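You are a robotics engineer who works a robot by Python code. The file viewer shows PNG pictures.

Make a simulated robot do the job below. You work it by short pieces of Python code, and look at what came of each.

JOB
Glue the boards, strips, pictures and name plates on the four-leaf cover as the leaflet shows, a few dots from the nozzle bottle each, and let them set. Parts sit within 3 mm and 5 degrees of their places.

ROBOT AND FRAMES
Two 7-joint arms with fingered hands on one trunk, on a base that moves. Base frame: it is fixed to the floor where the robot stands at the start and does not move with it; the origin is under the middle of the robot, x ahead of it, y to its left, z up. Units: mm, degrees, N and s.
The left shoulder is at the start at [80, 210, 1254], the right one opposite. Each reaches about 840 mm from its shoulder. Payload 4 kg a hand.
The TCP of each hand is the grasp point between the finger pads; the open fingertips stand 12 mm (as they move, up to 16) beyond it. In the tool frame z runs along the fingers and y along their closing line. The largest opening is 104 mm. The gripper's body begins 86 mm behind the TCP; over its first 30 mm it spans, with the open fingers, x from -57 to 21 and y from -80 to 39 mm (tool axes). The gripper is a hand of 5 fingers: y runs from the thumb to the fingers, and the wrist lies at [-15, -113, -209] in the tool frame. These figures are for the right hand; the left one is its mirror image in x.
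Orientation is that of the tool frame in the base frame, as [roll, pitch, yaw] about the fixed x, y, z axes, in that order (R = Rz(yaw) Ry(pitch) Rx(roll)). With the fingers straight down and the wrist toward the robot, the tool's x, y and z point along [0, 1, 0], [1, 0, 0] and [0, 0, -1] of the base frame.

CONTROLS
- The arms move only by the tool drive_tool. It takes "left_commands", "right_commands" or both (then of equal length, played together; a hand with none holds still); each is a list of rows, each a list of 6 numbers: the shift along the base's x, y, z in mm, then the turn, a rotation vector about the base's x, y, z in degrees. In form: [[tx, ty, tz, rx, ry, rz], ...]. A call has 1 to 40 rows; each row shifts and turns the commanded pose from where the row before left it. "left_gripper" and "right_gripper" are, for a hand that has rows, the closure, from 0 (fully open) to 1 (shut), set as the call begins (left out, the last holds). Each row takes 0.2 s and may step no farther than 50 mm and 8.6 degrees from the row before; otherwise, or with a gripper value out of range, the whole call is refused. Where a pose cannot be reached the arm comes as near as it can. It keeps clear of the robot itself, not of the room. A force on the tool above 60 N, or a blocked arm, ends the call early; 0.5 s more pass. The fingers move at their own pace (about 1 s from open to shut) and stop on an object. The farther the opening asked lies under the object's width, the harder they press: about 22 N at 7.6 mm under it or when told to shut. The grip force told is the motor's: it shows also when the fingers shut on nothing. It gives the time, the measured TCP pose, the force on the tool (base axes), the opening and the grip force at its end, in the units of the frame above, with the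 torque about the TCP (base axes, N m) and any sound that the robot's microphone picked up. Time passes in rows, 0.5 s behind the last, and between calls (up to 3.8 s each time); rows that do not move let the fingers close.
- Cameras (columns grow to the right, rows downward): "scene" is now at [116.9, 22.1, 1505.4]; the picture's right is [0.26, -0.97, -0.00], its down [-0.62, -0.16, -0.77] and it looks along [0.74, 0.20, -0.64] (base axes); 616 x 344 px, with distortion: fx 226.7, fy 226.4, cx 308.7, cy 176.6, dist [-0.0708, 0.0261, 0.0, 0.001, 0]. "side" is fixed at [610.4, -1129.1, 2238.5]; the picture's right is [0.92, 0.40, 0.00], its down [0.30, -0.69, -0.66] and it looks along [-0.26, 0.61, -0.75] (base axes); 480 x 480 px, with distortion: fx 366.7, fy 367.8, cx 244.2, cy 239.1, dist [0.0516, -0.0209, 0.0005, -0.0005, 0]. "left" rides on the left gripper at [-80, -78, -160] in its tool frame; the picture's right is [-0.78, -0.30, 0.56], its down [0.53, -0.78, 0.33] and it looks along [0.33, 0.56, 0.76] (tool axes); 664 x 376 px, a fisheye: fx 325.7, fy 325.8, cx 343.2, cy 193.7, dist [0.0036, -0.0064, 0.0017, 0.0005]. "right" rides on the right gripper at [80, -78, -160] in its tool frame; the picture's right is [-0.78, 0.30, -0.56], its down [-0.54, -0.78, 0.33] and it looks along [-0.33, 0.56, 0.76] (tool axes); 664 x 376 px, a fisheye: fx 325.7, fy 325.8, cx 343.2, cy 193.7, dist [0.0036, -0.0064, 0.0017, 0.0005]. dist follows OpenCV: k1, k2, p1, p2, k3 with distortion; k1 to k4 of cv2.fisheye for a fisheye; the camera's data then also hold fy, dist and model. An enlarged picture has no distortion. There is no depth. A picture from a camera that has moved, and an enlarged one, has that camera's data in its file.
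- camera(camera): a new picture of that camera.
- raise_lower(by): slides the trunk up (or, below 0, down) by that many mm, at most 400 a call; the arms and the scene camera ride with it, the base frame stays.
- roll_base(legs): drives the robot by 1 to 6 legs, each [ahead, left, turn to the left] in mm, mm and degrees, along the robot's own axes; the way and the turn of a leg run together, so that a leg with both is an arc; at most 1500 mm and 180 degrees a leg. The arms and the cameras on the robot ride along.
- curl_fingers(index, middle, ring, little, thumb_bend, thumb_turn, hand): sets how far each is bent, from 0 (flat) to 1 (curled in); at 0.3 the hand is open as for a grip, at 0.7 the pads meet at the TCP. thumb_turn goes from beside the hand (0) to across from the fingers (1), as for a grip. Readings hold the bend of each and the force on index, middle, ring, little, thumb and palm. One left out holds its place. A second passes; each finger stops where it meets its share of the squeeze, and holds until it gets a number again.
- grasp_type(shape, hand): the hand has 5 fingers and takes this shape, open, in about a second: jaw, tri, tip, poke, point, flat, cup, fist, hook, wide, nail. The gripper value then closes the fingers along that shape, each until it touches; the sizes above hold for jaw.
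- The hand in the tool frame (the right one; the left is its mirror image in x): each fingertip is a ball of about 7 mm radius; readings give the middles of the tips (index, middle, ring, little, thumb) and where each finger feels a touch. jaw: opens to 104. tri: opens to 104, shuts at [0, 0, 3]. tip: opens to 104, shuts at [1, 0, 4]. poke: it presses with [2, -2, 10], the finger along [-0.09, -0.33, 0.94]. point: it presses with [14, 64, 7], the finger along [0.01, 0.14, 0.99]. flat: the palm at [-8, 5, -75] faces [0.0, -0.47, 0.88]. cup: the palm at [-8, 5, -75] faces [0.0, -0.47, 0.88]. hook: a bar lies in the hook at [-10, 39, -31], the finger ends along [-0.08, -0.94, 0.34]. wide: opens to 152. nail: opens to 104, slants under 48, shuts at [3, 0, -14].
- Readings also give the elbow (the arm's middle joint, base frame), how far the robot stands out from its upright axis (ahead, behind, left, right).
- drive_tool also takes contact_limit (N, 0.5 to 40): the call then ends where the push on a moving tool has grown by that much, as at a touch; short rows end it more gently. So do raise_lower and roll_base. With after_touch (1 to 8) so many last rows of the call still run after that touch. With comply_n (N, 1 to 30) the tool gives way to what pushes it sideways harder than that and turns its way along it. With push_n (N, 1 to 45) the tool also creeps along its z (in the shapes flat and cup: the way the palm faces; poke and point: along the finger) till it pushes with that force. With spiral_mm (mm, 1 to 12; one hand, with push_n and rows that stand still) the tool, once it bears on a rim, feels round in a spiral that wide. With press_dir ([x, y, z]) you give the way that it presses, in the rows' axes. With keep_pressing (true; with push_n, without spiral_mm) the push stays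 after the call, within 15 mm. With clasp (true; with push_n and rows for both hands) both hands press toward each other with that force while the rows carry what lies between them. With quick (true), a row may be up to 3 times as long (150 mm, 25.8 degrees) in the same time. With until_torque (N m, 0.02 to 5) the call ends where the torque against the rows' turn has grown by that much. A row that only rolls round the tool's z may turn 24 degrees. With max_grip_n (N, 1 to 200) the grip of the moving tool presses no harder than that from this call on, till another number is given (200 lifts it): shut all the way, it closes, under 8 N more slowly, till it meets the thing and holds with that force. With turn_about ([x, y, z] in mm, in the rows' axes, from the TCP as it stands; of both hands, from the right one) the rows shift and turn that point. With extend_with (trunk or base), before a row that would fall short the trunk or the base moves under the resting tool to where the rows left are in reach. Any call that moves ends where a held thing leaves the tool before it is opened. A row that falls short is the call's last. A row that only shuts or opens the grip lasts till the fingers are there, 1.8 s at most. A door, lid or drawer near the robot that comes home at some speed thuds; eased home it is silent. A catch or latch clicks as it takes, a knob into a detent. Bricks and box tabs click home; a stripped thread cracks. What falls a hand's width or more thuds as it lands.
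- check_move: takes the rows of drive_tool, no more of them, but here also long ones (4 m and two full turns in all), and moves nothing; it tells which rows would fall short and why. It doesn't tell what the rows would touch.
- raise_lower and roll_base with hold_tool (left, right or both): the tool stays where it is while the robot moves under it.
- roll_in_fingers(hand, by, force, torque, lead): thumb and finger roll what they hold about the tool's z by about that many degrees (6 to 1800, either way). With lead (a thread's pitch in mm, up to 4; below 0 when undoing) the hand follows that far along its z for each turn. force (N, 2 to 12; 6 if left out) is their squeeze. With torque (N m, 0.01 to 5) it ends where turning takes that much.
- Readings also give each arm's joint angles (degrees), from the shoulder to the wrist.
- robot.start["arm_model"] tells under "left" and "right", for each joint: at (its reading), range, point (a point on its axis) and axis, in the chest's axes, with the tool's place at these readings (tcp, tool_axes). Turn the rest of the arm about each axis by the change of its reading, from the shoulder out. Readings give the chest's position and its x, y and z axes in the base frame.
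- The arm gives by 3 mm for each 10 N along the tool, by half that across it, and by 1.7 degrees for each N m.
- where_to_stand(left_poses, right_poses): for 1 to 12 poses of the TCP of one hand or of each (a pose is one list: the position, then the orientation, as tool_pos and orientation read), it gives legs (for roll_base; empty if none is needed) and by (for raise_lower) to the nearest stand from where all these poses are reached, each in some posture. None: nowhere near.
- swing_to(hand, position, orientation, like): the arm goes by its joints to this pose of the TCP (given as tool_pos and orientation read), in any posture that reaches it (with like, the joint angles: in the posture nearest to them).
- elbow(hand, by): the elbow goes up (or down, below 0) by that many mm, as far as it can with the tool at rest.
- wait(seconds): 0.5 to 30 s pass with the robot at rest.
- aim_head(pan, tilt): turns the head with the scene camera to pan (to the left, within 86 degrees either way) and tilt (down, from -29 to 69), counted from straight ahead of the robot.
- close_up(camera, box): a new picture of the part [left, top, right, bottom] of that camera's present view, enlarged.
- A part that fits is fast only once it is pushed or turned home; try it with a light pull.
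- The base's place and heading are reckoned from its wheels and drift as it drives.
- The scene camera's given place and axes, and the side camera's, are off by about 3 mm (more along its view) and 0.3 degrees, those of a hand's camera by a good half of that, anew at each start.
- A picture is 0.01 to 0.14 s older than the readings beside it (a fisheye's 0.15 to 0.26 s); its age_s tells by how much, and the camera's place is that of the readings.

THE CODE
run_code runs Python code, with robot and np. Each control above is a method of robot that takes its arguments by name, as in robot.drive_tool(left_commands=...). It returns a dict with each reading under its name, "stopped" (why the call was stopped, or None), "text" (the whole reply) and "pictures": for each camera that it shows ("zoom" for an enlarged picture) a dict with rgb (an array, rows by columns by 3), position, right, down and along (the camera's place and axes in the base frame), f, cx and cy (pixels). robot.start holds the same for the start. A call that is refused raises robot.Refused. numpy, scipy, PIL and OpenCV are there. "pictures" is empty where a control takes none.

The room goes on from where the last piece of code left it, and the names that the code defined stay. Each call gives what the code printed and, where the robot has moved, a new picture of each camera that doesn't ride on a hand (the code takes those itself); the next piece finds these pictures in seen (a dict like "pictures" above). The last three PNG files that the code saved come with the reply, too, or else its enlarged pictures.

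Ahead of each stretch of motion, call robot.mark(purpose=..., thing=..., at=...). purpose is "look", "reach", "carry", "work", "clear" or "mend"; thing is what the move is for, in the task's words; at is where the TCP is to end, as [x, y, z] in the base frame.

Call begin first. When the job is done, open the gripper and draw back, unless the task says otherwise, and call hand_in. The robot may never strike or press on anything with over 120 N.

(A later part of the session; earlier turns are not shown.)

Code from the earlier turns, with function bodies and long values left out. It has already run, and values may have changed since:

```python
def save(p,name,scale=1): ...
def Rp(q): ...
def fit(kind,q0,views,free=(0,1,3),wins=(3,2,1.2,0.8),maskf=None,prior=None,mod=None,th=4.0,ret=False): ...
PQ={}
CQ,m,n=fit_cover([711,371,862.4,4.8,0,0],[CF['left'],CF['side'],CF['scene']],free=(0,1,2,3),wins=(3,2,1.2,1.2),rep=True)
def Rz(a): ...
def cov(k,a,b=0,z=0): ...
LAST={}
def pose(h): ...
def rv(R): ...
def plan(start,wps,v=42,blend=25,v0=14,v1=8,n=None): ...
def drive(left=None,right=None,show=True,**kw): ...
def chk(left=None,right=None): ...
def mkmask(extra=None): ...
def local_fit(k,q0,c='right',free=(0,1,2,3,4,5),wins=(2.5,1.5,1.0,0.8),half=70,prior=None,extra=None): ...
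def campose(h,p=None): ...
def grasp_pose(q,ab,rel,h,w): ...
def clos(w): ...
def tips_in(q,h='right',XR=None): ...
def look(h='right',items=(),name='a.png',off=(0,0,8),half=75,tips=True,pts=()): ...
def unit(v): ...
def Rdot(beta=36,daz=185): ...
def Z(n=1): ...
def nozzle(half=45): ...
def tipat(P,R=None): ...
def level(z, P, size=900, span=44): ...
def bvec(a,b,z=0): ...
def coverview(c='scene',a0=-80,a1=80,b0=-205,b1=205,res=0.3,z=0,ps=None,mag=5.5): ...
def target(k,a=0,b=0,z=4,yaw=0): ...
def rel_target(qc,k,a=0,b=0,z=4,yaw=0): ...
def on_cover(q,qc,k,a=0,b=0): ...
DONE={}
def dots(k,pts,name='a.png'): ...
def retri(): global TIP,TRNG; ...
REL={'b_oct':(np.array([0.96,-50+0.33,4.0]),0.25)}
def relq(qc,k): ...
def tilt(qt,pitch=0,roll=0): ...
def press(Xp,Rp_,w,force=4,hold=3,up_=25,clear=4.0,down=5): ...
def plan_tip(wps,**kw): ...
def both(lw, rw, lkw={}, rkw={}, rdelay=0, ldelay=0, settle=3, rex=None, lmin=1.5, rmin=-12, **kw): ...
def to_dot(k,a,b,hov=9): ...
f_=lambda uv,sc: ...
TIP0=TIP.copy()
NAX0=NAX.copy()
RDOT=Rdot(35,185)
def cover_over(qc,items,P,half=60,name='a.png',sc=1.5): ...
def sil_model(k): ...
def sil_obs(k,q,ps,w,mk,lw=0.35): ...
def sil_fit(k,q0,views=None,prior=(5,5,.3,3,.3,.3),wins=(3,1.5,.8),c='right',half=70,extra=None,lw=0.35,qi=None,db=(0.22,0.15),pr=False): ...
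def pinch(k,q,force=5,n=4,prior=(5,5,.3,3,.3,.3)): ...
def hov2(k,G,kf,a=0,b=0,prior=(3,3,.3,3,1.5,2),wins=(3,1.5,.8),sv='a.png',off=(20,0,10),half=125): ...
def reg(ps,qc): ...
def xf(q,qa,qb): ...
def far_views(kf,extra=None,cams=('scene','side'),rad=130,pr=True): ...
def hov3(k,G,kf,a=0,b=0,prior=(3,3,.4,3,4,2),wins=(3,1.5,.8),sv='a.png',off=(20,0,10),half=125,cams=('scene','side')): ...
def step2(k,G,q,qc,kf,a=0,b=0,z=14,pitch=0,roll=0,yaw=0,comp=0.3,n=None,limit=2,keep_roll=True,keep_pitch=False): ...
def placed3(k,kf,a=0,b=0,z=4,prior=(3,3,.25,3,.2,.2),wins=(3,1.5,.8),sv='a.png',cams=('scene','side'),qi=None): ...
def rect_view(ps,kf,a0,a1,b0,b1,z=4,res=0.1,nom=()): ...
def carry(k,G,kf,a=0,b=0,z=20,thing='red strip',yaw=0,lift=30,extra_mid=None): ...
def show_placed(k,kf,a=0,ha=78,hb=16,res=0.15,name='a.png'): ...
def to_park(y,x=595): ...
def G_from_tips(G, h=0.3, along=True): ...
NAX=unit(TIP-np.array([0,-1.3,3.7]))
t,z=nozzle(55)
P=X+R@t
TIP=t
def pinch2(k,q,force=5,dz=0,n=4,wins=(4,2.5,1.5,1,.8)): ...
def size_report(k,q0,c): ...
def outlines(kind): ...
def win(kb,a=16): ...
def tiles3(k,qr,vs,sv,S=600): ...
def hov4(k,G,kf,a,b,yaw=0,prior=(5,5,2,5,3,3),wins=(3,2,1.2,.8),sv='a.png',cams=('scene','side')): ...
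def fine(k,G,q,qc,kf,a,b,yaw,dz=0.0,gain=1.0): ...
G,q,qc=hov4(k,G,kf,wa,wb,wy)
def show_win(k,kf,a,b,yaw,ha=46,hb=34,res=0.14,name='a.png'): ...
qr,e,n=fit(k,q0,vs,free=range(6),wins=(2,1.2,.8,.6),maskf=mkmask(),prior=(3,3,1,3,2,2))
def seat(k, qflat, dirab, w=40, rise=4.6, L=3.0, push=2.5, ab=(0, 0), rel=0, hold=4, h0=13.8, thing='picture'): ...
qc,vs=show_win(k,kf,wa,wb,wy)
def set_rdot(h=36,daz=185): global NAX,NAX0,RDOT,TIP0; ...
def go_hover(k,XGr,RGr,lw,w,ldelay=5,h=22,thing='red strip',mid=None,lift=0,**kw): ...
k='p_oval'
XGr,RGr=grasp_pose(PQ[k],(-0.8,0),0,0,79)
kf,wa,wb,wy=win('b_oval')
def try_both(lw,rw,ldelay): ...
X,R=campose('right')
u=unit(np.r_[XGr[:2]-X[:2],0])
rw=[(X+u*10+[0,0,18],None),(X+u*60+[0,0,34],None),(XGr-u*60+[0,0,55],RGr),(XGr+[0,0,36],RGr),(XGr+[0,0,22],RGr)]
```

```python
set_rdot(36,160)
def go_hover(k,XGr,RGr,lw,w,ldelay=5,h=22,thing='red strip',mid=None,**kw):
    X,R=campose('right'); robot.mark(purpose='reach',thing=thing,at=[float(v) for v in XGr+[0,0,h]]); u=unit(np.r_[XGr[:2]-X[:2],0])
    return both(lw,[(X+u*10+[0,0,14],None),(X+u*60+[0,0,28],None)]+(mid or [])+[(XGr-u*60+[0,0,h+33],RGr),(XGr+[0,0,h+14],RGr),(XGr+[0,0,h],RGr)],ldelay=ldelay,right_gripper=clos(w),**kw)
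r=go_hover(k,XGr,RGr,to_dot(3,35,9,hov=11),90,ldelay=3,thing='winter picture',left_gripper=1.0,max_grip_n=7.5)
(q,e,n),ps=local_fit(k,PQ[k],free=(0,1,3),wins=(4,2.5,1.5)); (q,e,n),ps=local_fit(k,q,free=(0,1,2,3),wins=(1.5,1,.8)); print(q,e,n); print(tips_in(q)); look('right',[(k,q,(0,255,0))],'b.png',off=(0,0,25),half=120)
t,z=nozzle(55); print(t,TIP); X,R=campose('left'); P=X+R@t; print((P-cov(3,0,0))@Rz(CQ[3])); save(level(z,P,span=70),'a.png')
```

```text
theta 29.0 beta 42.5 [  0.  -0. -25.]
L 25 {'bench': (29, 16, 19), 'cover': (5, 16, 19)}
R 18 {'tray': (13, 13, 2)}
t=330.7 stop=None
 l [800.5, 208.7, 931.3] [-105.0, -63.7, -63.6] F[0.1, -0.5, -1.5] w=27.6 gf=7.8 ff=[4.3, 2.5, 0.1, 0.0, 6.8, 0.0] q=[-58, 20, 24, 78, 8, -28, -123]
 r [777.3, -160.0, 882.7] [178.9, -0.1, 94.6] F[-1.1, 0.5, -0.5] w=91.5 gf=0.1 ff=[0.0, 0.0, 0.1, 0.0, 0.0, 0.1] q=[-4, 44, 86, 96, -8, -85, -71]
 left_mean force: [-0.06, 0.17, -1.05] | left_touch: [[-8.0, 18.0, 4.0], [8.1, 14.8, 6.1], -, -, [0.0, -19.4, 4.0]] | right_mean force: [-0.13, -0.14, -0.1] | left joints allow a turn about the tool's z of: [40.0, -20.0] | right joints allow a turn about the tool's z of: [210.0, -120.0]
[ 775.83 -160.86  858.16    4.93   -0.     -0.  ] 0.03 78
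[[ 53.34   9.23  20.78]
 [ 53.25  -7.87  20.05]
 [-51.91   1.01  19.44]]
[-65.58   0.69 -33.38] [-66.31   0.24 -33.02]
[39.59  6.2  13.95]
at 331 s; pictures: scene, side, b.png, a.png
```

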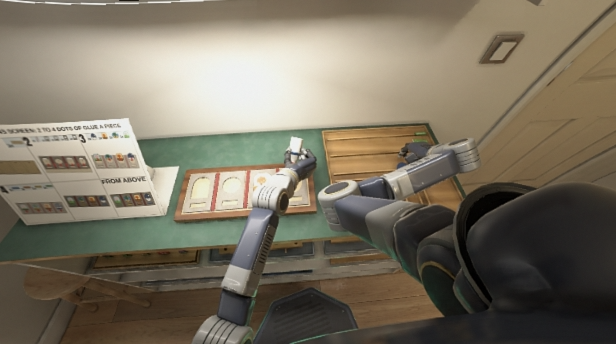

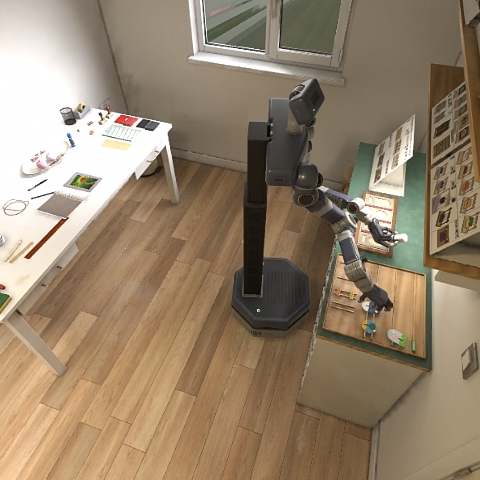

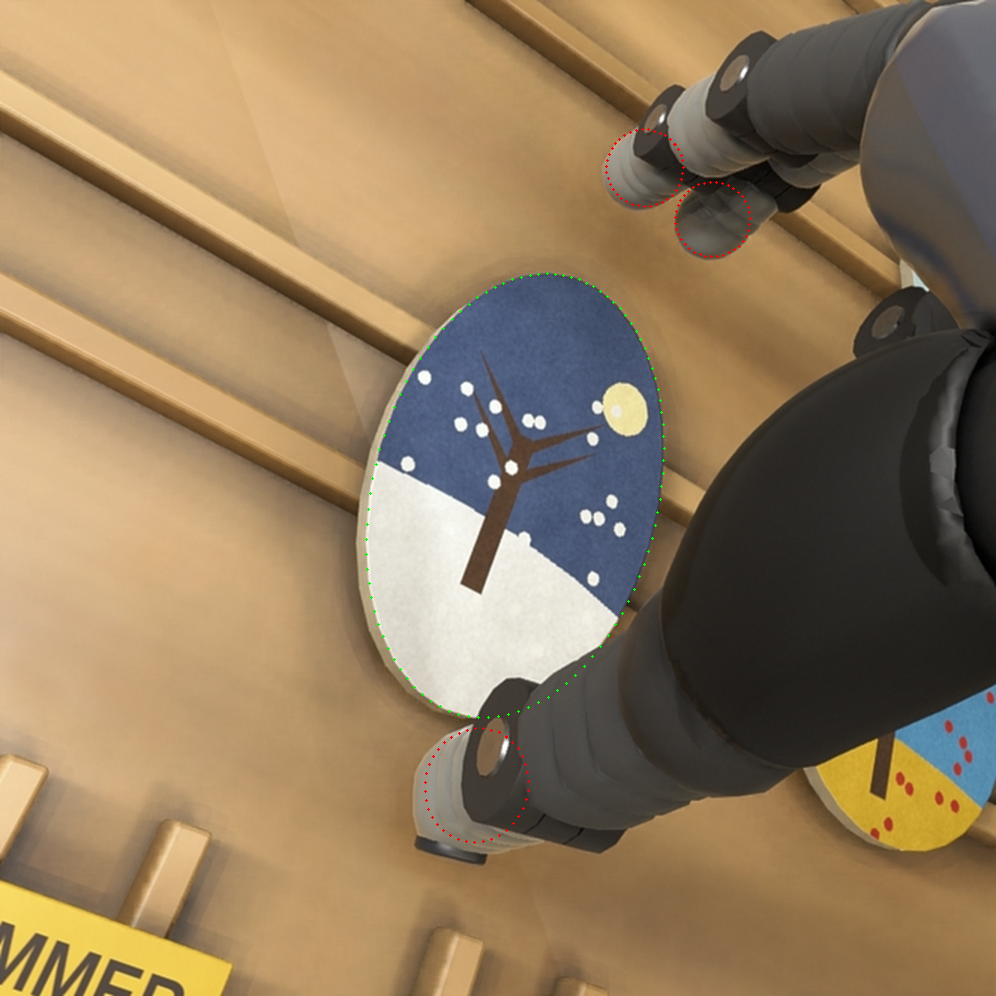

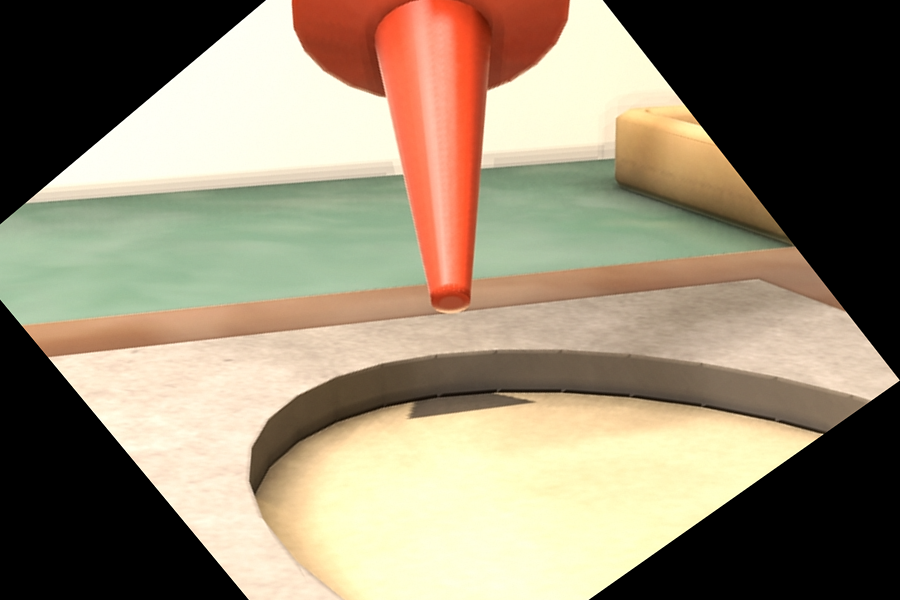

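```python
TIP=t; HD=1.6; c=chk(left=np.array([np.r_[bvec(0,-20,-11),0,0,0],np.r_[bvec(-38,10,0),0,0,0]])); print(c[:30]); assert c.startswith('every')
robot.mark(purpose='work',thing='glue dots for the winter picture',at=[float(v) for v in tipat(cov(3,0,0,2))])
dots(3,[(34,9),(34,-11),(-1,-1)])
def descend(k,q,XGr,RGr,thing,park=(590,545)):
    X,R=campose('right'); print(XGr-X,rv(RGr@R.T)); robot.mark(purpose='reach',thing=thing,at=[float(v) for v in XGr])
    return both(to_park(*park),[(XGr+[0,0,8],RGr),(XGr,RGr)],rkw=dict(v=5,v0=4,v1=3,blend=4),rdelay=4)
(q,e,n),ps=local_fit(k,q,free=(0,1,2,3),wins=(3,1.5,1,.8)); print(q,e,n)
XGr,RGr=grasp_pose(q,(-0.8,0),0,0.3,79); r=descend(k,q,XGr,RGr,'winter picture',park=(560,545))
(q,e,n),ps=local_fit(k,q,free=(0,1,2,3),wins=(3,1.5,1,.8)); print(q,e,n); print(tips_in(q)); look('right',[(k,q,(0,255,0))],'b.png',off=(0,0,5),half=120); save(coverview('scene',-40,80,-210,-90,0.2),'c.png'); retri()
```

```text
every row is in reach
left fin
dot 3 34 9 tip [36.76 10.29  0.94] score 0.26 (before 0.04) True t=331.8 [0.15, -0.17, -0.72] TIP [-65.57   0.7  -33.39]
dot 3 34 -11 tip [ 36.47 -11.57   0.89] score 0.26 (before -0.02) True t=334.0 [0.0, 0.08, -0.88] TIP [-65.39   0.74 -33.44]
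dot 3 -1 -1 tip [ 2.49 -1.07  0.53] score 0.23 (before 0.13) True t=336.4 [-0.07, 0.34, -0.8] TIP [-65.34   0.83 -33.5 ]
[ 775.9  -160.98  857.88    4.94   -0.     -0.  ] 0.03 78
[ -1.54  -0.99 -19.88] [-0.11  0.07  0.38]
L 19 {}
R 12 {'bench': (8, 3, 2), 'tray': (-9, 3, 2)}
t=340.9 stop=None
 l [598.2, 614.1, 997.4] [149.3, -21.1, 58.9] F[0.5, -0.3, -1.3] w=27.4 gf=7.9 ff=[3.8, 2.2, 0.0, 0.0, 6.6, 0.0] q=[2, 29, 52, 96, 50, -109, -95]
 r [773.6, -162.0, 863.2] [178.9, -0.1, 95.0] F[0.4, 0.1, -0.7] w=91.5 gf=0.0 ff=[0.1, 0.0, 0.0, 0.1, 0.0, 0.1] q=[-3, 42, 87, 94, -5, -83, -73]
 left_mean force: [-0.13, 0.14, -0.81] | left_touch: [[-9.2, 17.9, 3.2], [8.4, 14.7, 6.5], -, -, [0.3, -18.6, 3.9]] | right_mean force: [-0.16, -0.05, -0.07] | left joints allow a turn about the tool's z of: [160.0, -330.0] | right joints allow a turn about the tool's z of: [210.0, -120.0]
[ 776.5  -163.34  859.09    4.68   -0.     -0.  ] 0.03 70
[[ 50.39   9.58   2.38]
 [ 50.47  -7.52   1.66]
 [-54.77   0.23   1.21]]
retri [-65.27  -0.05 -34.56] 146.32007256170533 [0.0, 0.0] was [-65.34   0.83 -33.5 ] 147.6754581583218
at 341 s; pictures: scene, side, a.png, b.png, c.png
```

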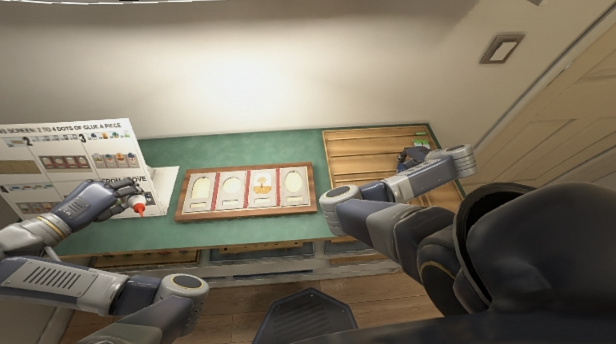

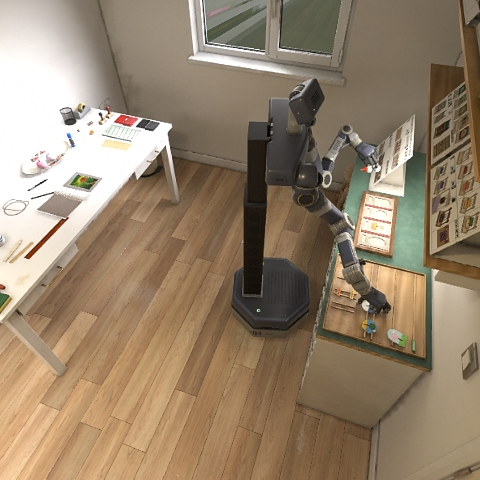

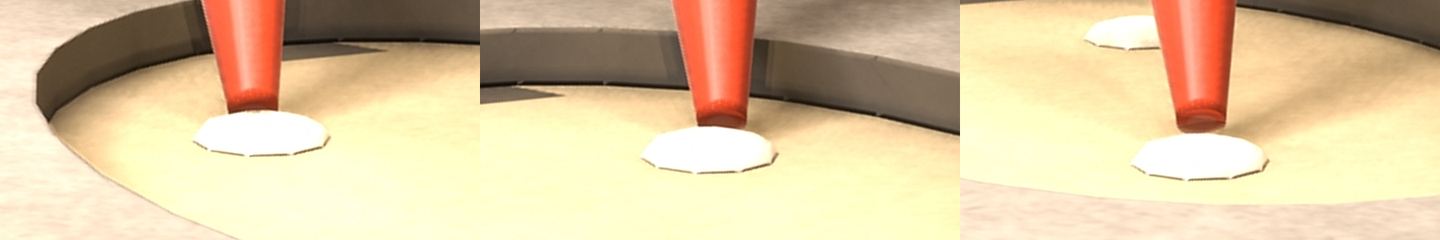

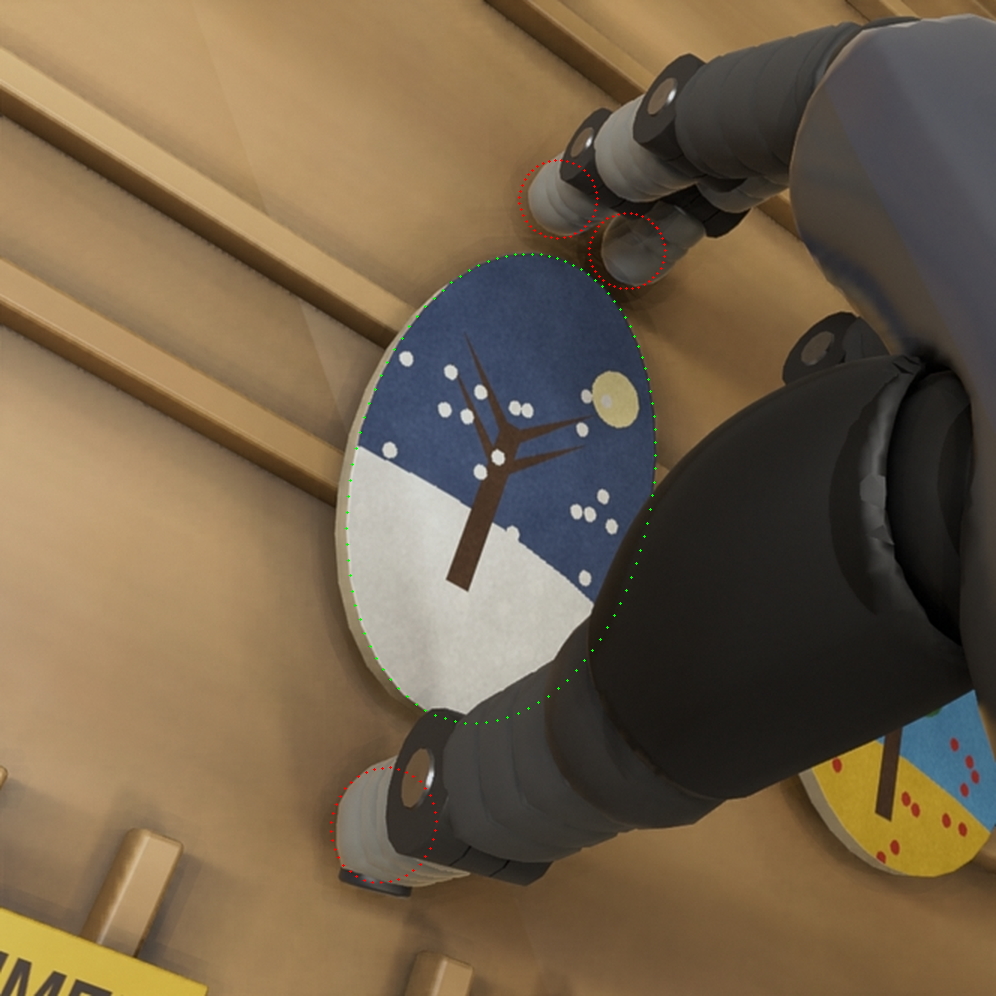

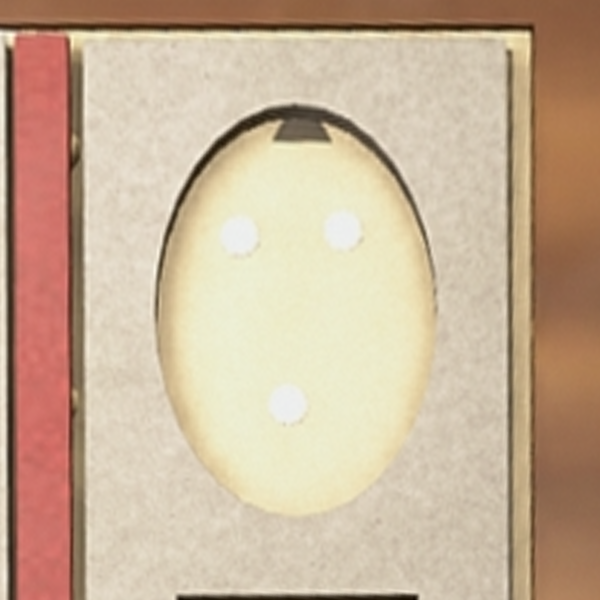

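```python
def settle_on(k,q,ab,rel,h,w,tol=0.6):
    XGr,RGr=grasp_pose(q,ab,rel,h,w); tp=tips_in(q); c=((tp[0]+tp[1])/2+tp[2])/2; d=Rp(q)@(np.r_[ab,h]-c); print('adjust',d)
    if abs(d[2])>tol or np.linalg.norm(d[:2])>1.5: drive(right=np.vstack([np.r_[d,0,0,0],Z(1)]),show=False); return True
settle_on(k,q,(-0.8,0),0,0.0,79)
G,q=pinch2(k,q,force=5); look('right',[(k,q,(0,255,0))],'b.png',off=(0,0,5),half=120,tips=False)
```

```text
adjust [ 1.42 -0.52 -1.61]
grip 343.3 76.4 [2.3, 2.0, 0.1, 0.1, 4.3, 0.0] [[7.2, 38.2, 2.9], [-5.4, 37.4, 3.7], None, None, [1.1, -40.7, 2.9]] [-0.19, 0.0, 0.17]
p_oval gripped [ 773.38 -161.49  858.85    4.95   -0.08    0.17] 0.03 54
[[ 44.73   7.65  -0.53]
 [ 44.43  -9.05  -0.41]
 [-44.28  -1.17  -0.38]]
at 343 s; pictures: scene, side, b.png
```

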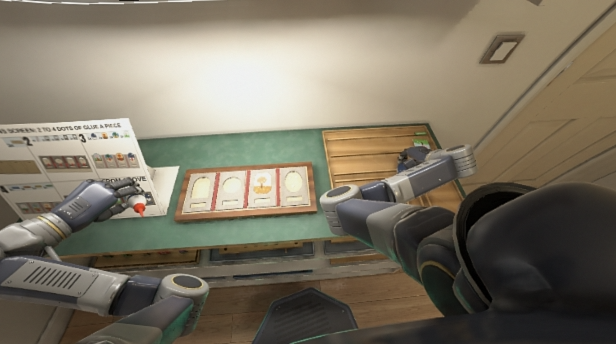

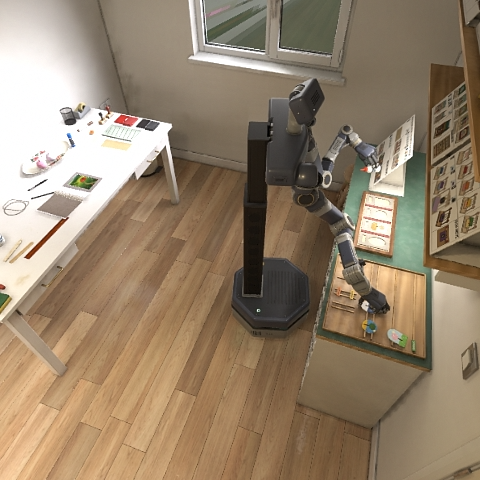

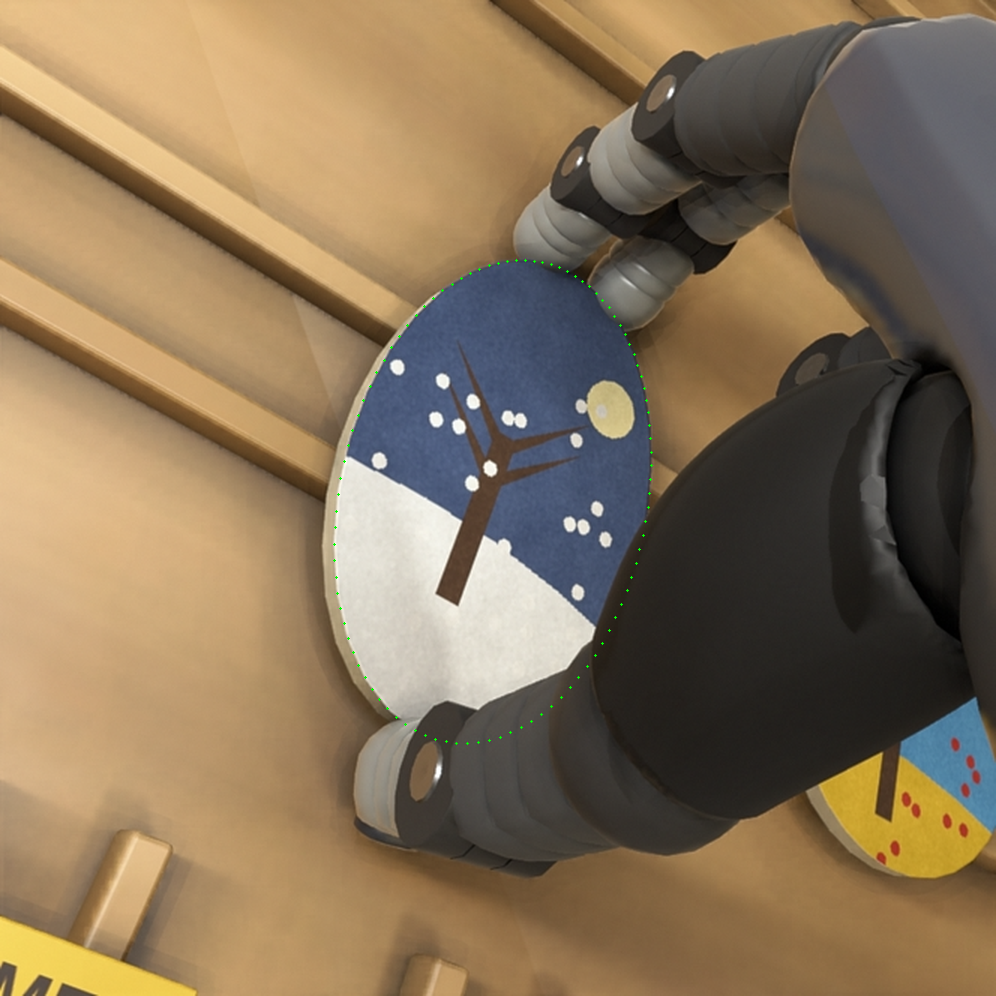

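```python
r=carry(k,G,kf,wa,wb,z=18.5,thing='winter picture',yaw=wy); G,q,qc=hov4(k,G,kf,wa,wb,wy,prior=(5,5,1.5,5,1.5,2))
```

```text
16 {'bench': (29, 10, 2), 'cover': (5, 10, 2)}
t=347.5 stop=None
 l [596.7, 613.8, 996.1] [149.3, -20.9, 59.0] F[-0.3, -0.2, -1.3] w=28.0 gf=7.3 ff=[3.4, 2.2, 0.0, 0.1, 6.2, 0.1] q=[2, 29, 52, 95, 50, -109, -95]
 r [734.9, 218.8, 882.9] [179.1, 0.1, 95.0] F[-0.2, -0.3, -0.4] w=76.4 gf=5.0 ff=[2.4, 1.8, 0.1, 0.1, 4.2, 0.0] q=[-78, 59, 102, 101, -47, -48, -17]
 left_mean force: [-0.01, -0.03, -0.89] | left_touch: [[-9.5, 17.0, 4.0], [7.0, 15.1, 6.1], -, -, [-1.1, -19.7, 4.2]] | right_mean force: [-0.03, 0.06, -0.14] | right_touch: [[7.0, 38.1, 4.0], [-6.0, 36.6, 4.1], -, -, [1.1, -42.0, 3.5]] | right joints allow a turn about the tool's z of: [160.0, -170.0]
cover [ 0.99 -1.17  0.34 -0.01 -0.15 -0.17] 0.073 (0, 643)
 one view  [-0.07  1.15 18.22] [1.03 0.23 0.43] 0.03 55
 all views [-0.3   1.33 18.69] [1.1  0.47 0.  ] 0.04 90 shift [-0.2  -0.41 -0.43] turn [ 0.27  1.04 -0.01] tips [-0.71 -0.17 -1.25]
at 347 s; pictures: scene, side, a.png
```

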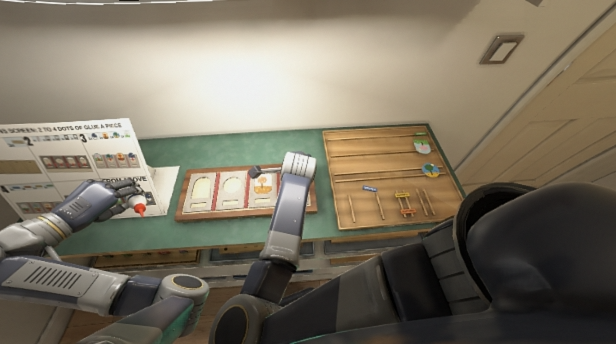

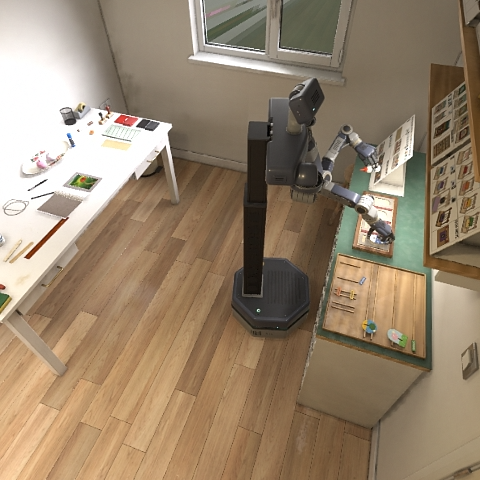

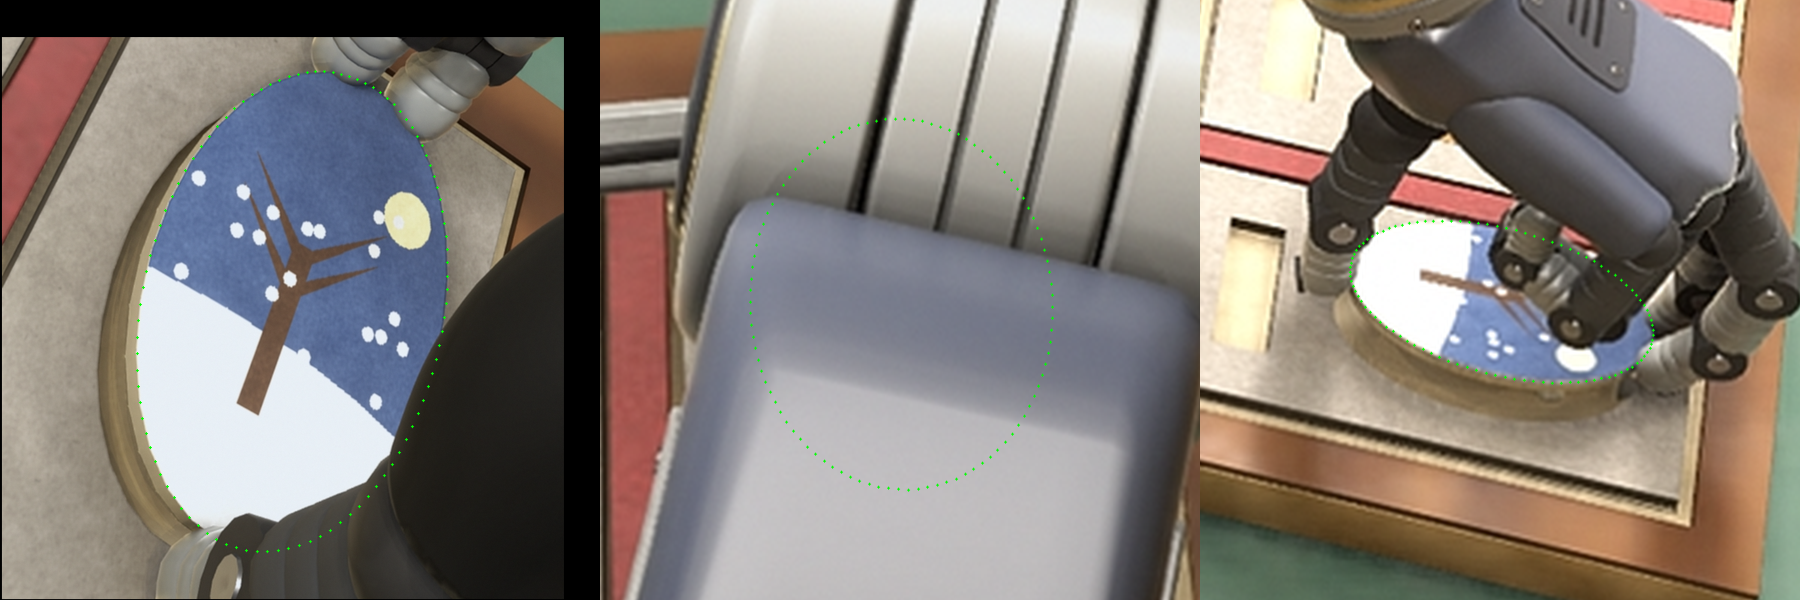

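```python
PR=(5,5,1.0,5,1.5,2)
step2(k,G,q,qc,kf,wa,wb,z=14.3,yaw=wy,pitch=1.3,keep_roll=False,comp=0); G,q,qc=hov4(k,G,kf,wa,wb,wy,prior=PR)
d0,r0=on_cover(q,qc,kf,wa,wb)
if np.abs(d0[:2]).max()>0.4:
    fine(k,G,q,qc,kf,wa,wb,wy,dz=0.5 if LAST['right_mean force'][2]>0.6 else min(0,14.2-d0[2])); G,q,qc=hov4(k,G,kf,wa,wb,wy,prior=PR)
```

```text
cmd [ 0.45 -1.26 -4.41] [-1.17  0.73  0.  ] got [ 1.62 -1.96 -5.32] [-1.1   0.9  -0.08] F [-0.12, 0.12, -0.14] [[6.3, 38.3, 3.9], [-6.2, 37.0, 4.2], None, None, [1.3, -41.6, 3.2]] t=348.6
cover [ 0.74 -1.63 -0.19 -0.04 -0.17 -0.11] 0.088 (0, 698)
 one view  [ 1.47  0.23 14.02] [-1.59  1.75 -0.62] 0.03 52
 all views [ 1.51  0.06 13.68] [-1.77  1.32 -0.39] 0.05 86 shift [0.39 0.05 0.38] turn [-0.16 -1.79  0.32] tips [-0.2  -0.21 -0.78]
cmd [-1.5  -0.05  0.  ] 0.3854311788651315 F [0.14, 0.0, -0.23] t=349.9
cover [-1.25 -1.09 -0.29  0.05 -0.14 -0.07] 0.089 (42, 827)
 one view  [-0.3  -0.22 13.71] [-1.93  1.5  -0.05] 0.03 52
 all views [-0.32 -0.24 13.69] [-1.9   1.46 -0.36] 0.04 87 shift [0.11 0.1  0.06] turn [ 0.17 -0.04  0.48] tips [ 0.01 -0.03 -1.43]
at 350 s; pictures: scene, side, a.png
```

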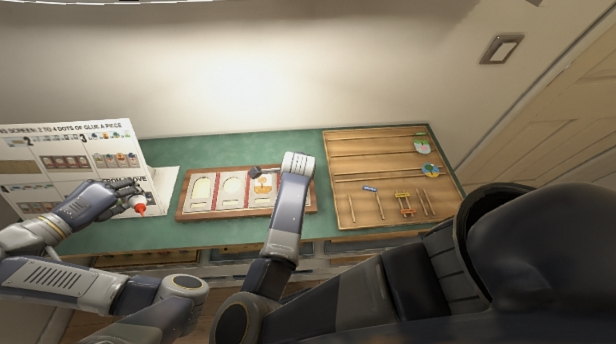

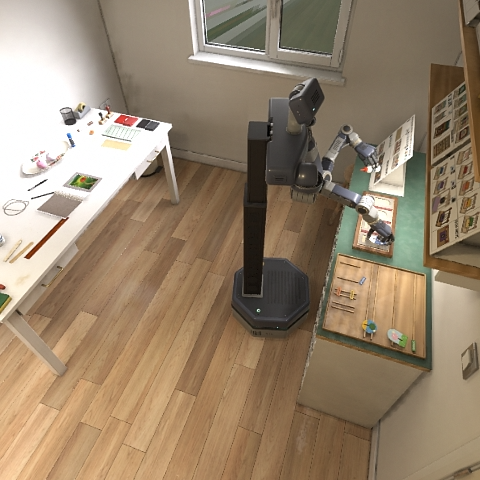

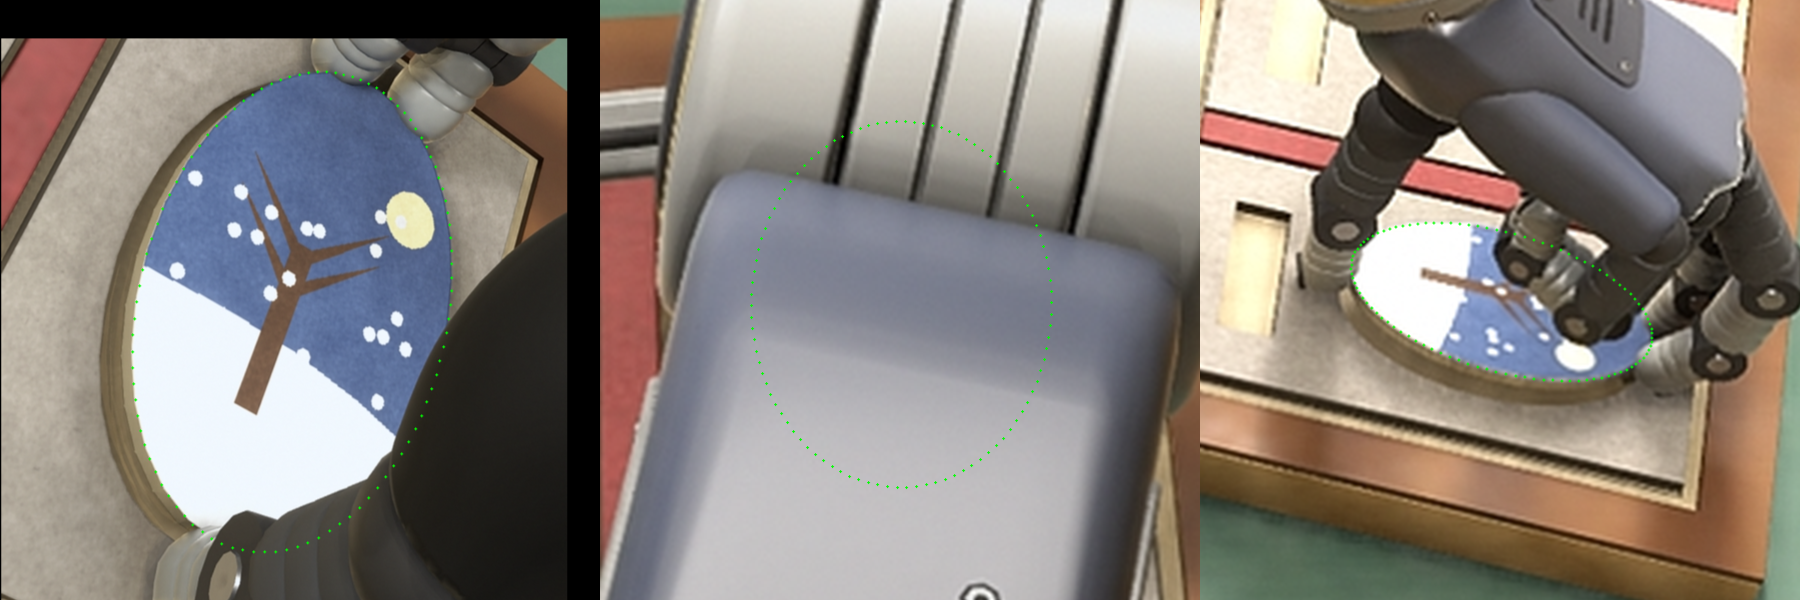

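```python
def lie(k,kf,wa,wb,wy,vs,sv='b.png'):
    best=None; mk=mkmask()
    for p_,r_,z_,da,db_ in((0,0,4,0,0),(0,-4.5,6.2,0,-1),(0,4.5,6.2,0,1),(-3,0,6.1,1,0),(3,0,6.1,-1,0)):
        q0=tilt(target(kf,wa+da,wb+db_,z_,wy),p_,r_); qr,e,n=fit(k,q0,vs,free=range(6),wins=(1.5,1,.6),maskf=mk,prior=(3,3,1,3,2,2)); print('  ',*on_cover(qr,CQ,kf,wa,wb),e,n)
        if best is None or n/(e+.03)>best[0]: best=(n/(e+.03),qr)
    tiles3(k,best[1],vs,sv); return best[1]
robot.mark(purpose='clear',thing='winter picture',at=[float(v) for v in pose('right')[0]]); r=drive(right=Z(3),right_gripper=clos(84),show=False)
qc,vs=show_win(k,kf,wa,wb,wy); qr=lie(k,kf,wa,wb,wy,vs)
```

```text
[-0.54  0.34  5.05] [-0.89 -1.08  1.75] 0.06 112
   [-0.78 -0.09  6.2 ] [-2.4   0.13  5.42] 0.07 87
   [-0.83  0.75  6.06] [-0.09 -0.09  0.4 ] 0.07 96
   [-0.26  0.42  5.7 ] [-0.11 -2.51  0.41] 0.08 79
   [-0.08  0.54  6.9 ] [ 1.71  2.33 -0.03] 0.07 100
at 351 s; pictures: scene, side, a.png, b.png
```

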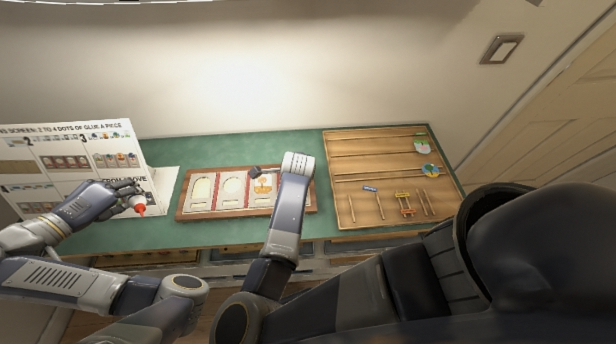

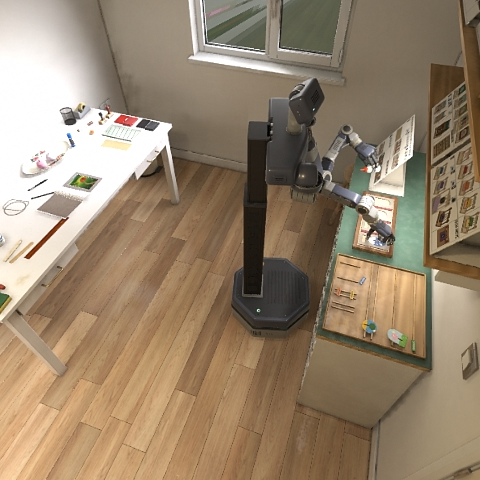

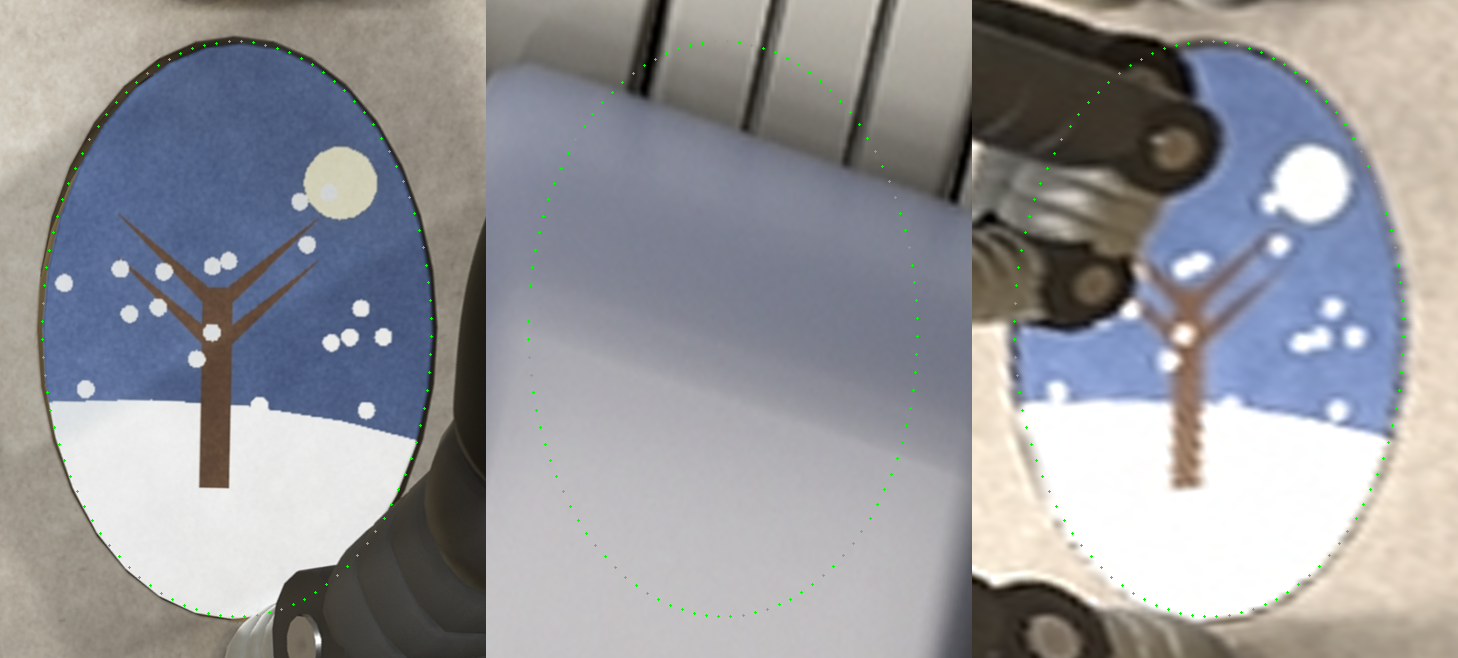

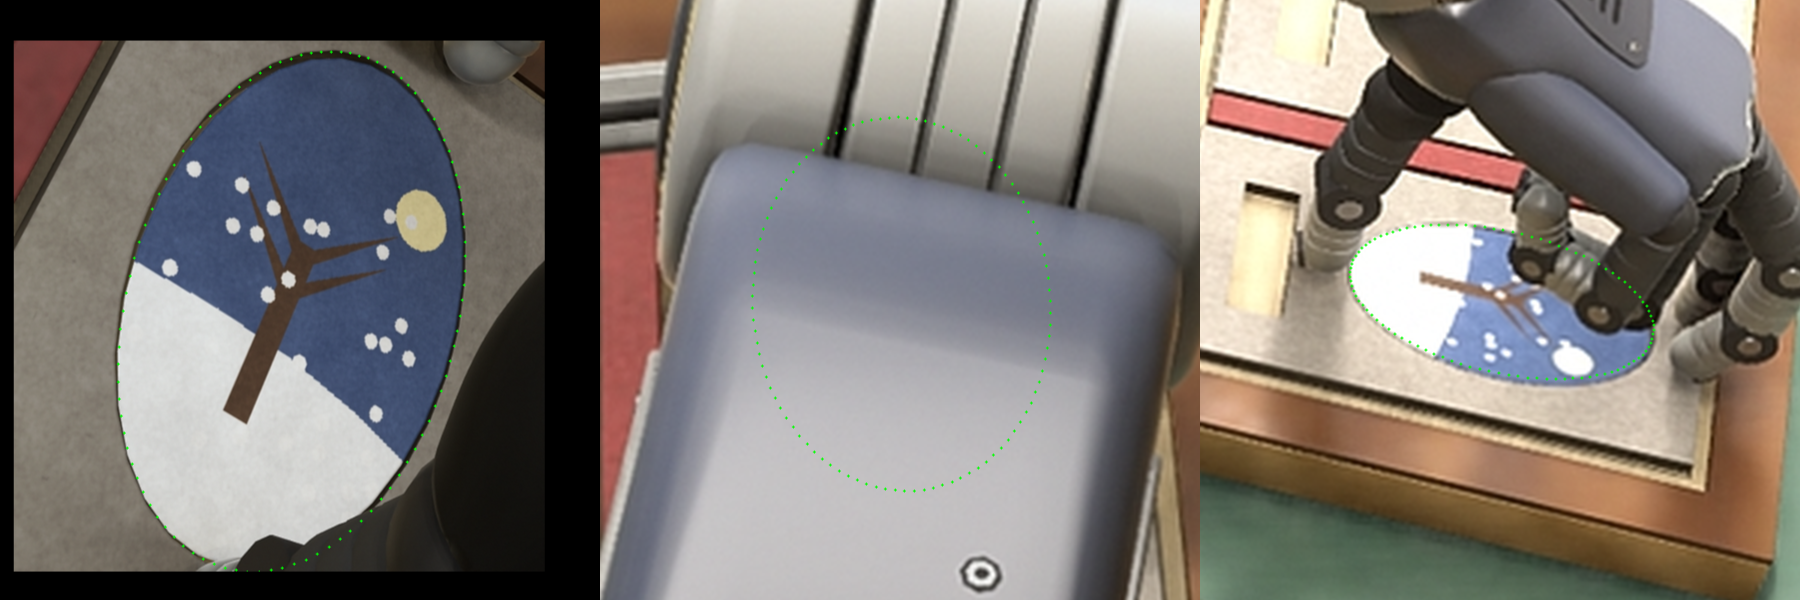

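```python
REL[k]=(np.array([wa-0.4,-150+wb-0.1,4.]),-0.6); DONE[k]=relq(CQ,k)
def press_pic(qflat,w=40,thing='picture',rel=0,ab=(0,0)):
    Xp,Rp_=grasp_pose(tilt(qflat,1.3 if rel==0 else 0,0),ab,rel,9.2,w); robot.mark(purpose='work',thing=thing,at=[float(v) for v in Xp]); return press(Xp,Rp_,w,force=3,up_=14)
r=press_pic(relq(qc,k),thing='winter picture')
qc,vs=show_win(k,kf,wa,wb,wy)
retri(); set_rdot(36,180)
k='p_round'; kf,wa,wb,wy=win('b_round'); PQ[k][3]=5; XGr,RGr=grasp_pose(PQ[k],(-0.6,0),0,0,57)
r=go_hover(k,XGr,RGr,to_dot(1,28,11,hov=11),68,ldelay=0,thing='summer picture')
(q,e,n),ps=local_fit(k,PQ[k],free=(0,1),wins=(4,2.5,1.5)); (q,e,n),ps=local_fit(k,q,free=(0,1,2),wins=(1.5,1,.8)); print(q,e,n); print(tips_in(q)); look('right',[(k,q,(0,255,0))],'b.png',off=(0,0,25),half=100)
t,z=nozzle(55); print(t,TIP); X,R=campose('left'); P=X+R@t; print((P-cov(1,0,0))@Rz(CQ[3])); save(level(z,P,span=70),'c.png')
```

```text
press 355.6 None ['a touch in row 8; it went on from row 9'] [729.1, 216.9, 891.6] 40.9
retri [-65.37   0.29 -36.44] 144.91629621965353 [0.2, 0.2] was [-65.27  -0.05 -34.56] 146.32007256170533
theta 31.5 beta 45.0 [ 2.55  0.08 20.22]
L 19 {'bench': (29, 13, 19), 'cover': (5, 13, 19)}
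R 17 {'tray': (13, 12, 2)}
t=360.2 stop=None
 l [782.7, 426.8, 926.8] [-102.3, -61.5, -46.1] F[-0.7, -0.5, 0.1] w=28.8 gf=7.5 ff=[4.7, 1.7, 0.0, 0.0, 6.0, 0.1] q=[-40, 11, 25, 88, 8, -29, -124]
 r [783.7, -251.9, 881.0] [178.6, 0.1, 94.8] F[0.1, 0.7, 0.4] w=65.9 gf=0.1 ff=[0.0, 0.0, 0.0, 0.0, 0.0, 0.0] q=[20, 48, 76, 82, -8, -87, -79]
 left_mean force: [0.23, -0.15, -0.85] | left_touch: [[-9.0, 18.6, 4.2], [7.2, 15.0, 6.3], -, -, [-1.7, -18.8, 5.5]] | right_mean force: [-0.14, 0.26, -0.03] | left joints allow a turn about the tool's z of: [170.0, -20.0] | right joints allow a turn about the tool's z of: [200.0, -120.0]
[ 785.3  -253.69  858.47    5.     -0.     -0.  ] 0.03 75
[[ 41.03  11.87  21.31]
 [ 40.12  -7.23  20.94]
 [-42.58   3.07  20.17]]
[-64.47   0.22 -36.5 ] [-65.37   0.29 -36.44]
[30.33  9.81 10.86]
at 360 s; pictures: scene, side, a.png, b.png, c.png
```

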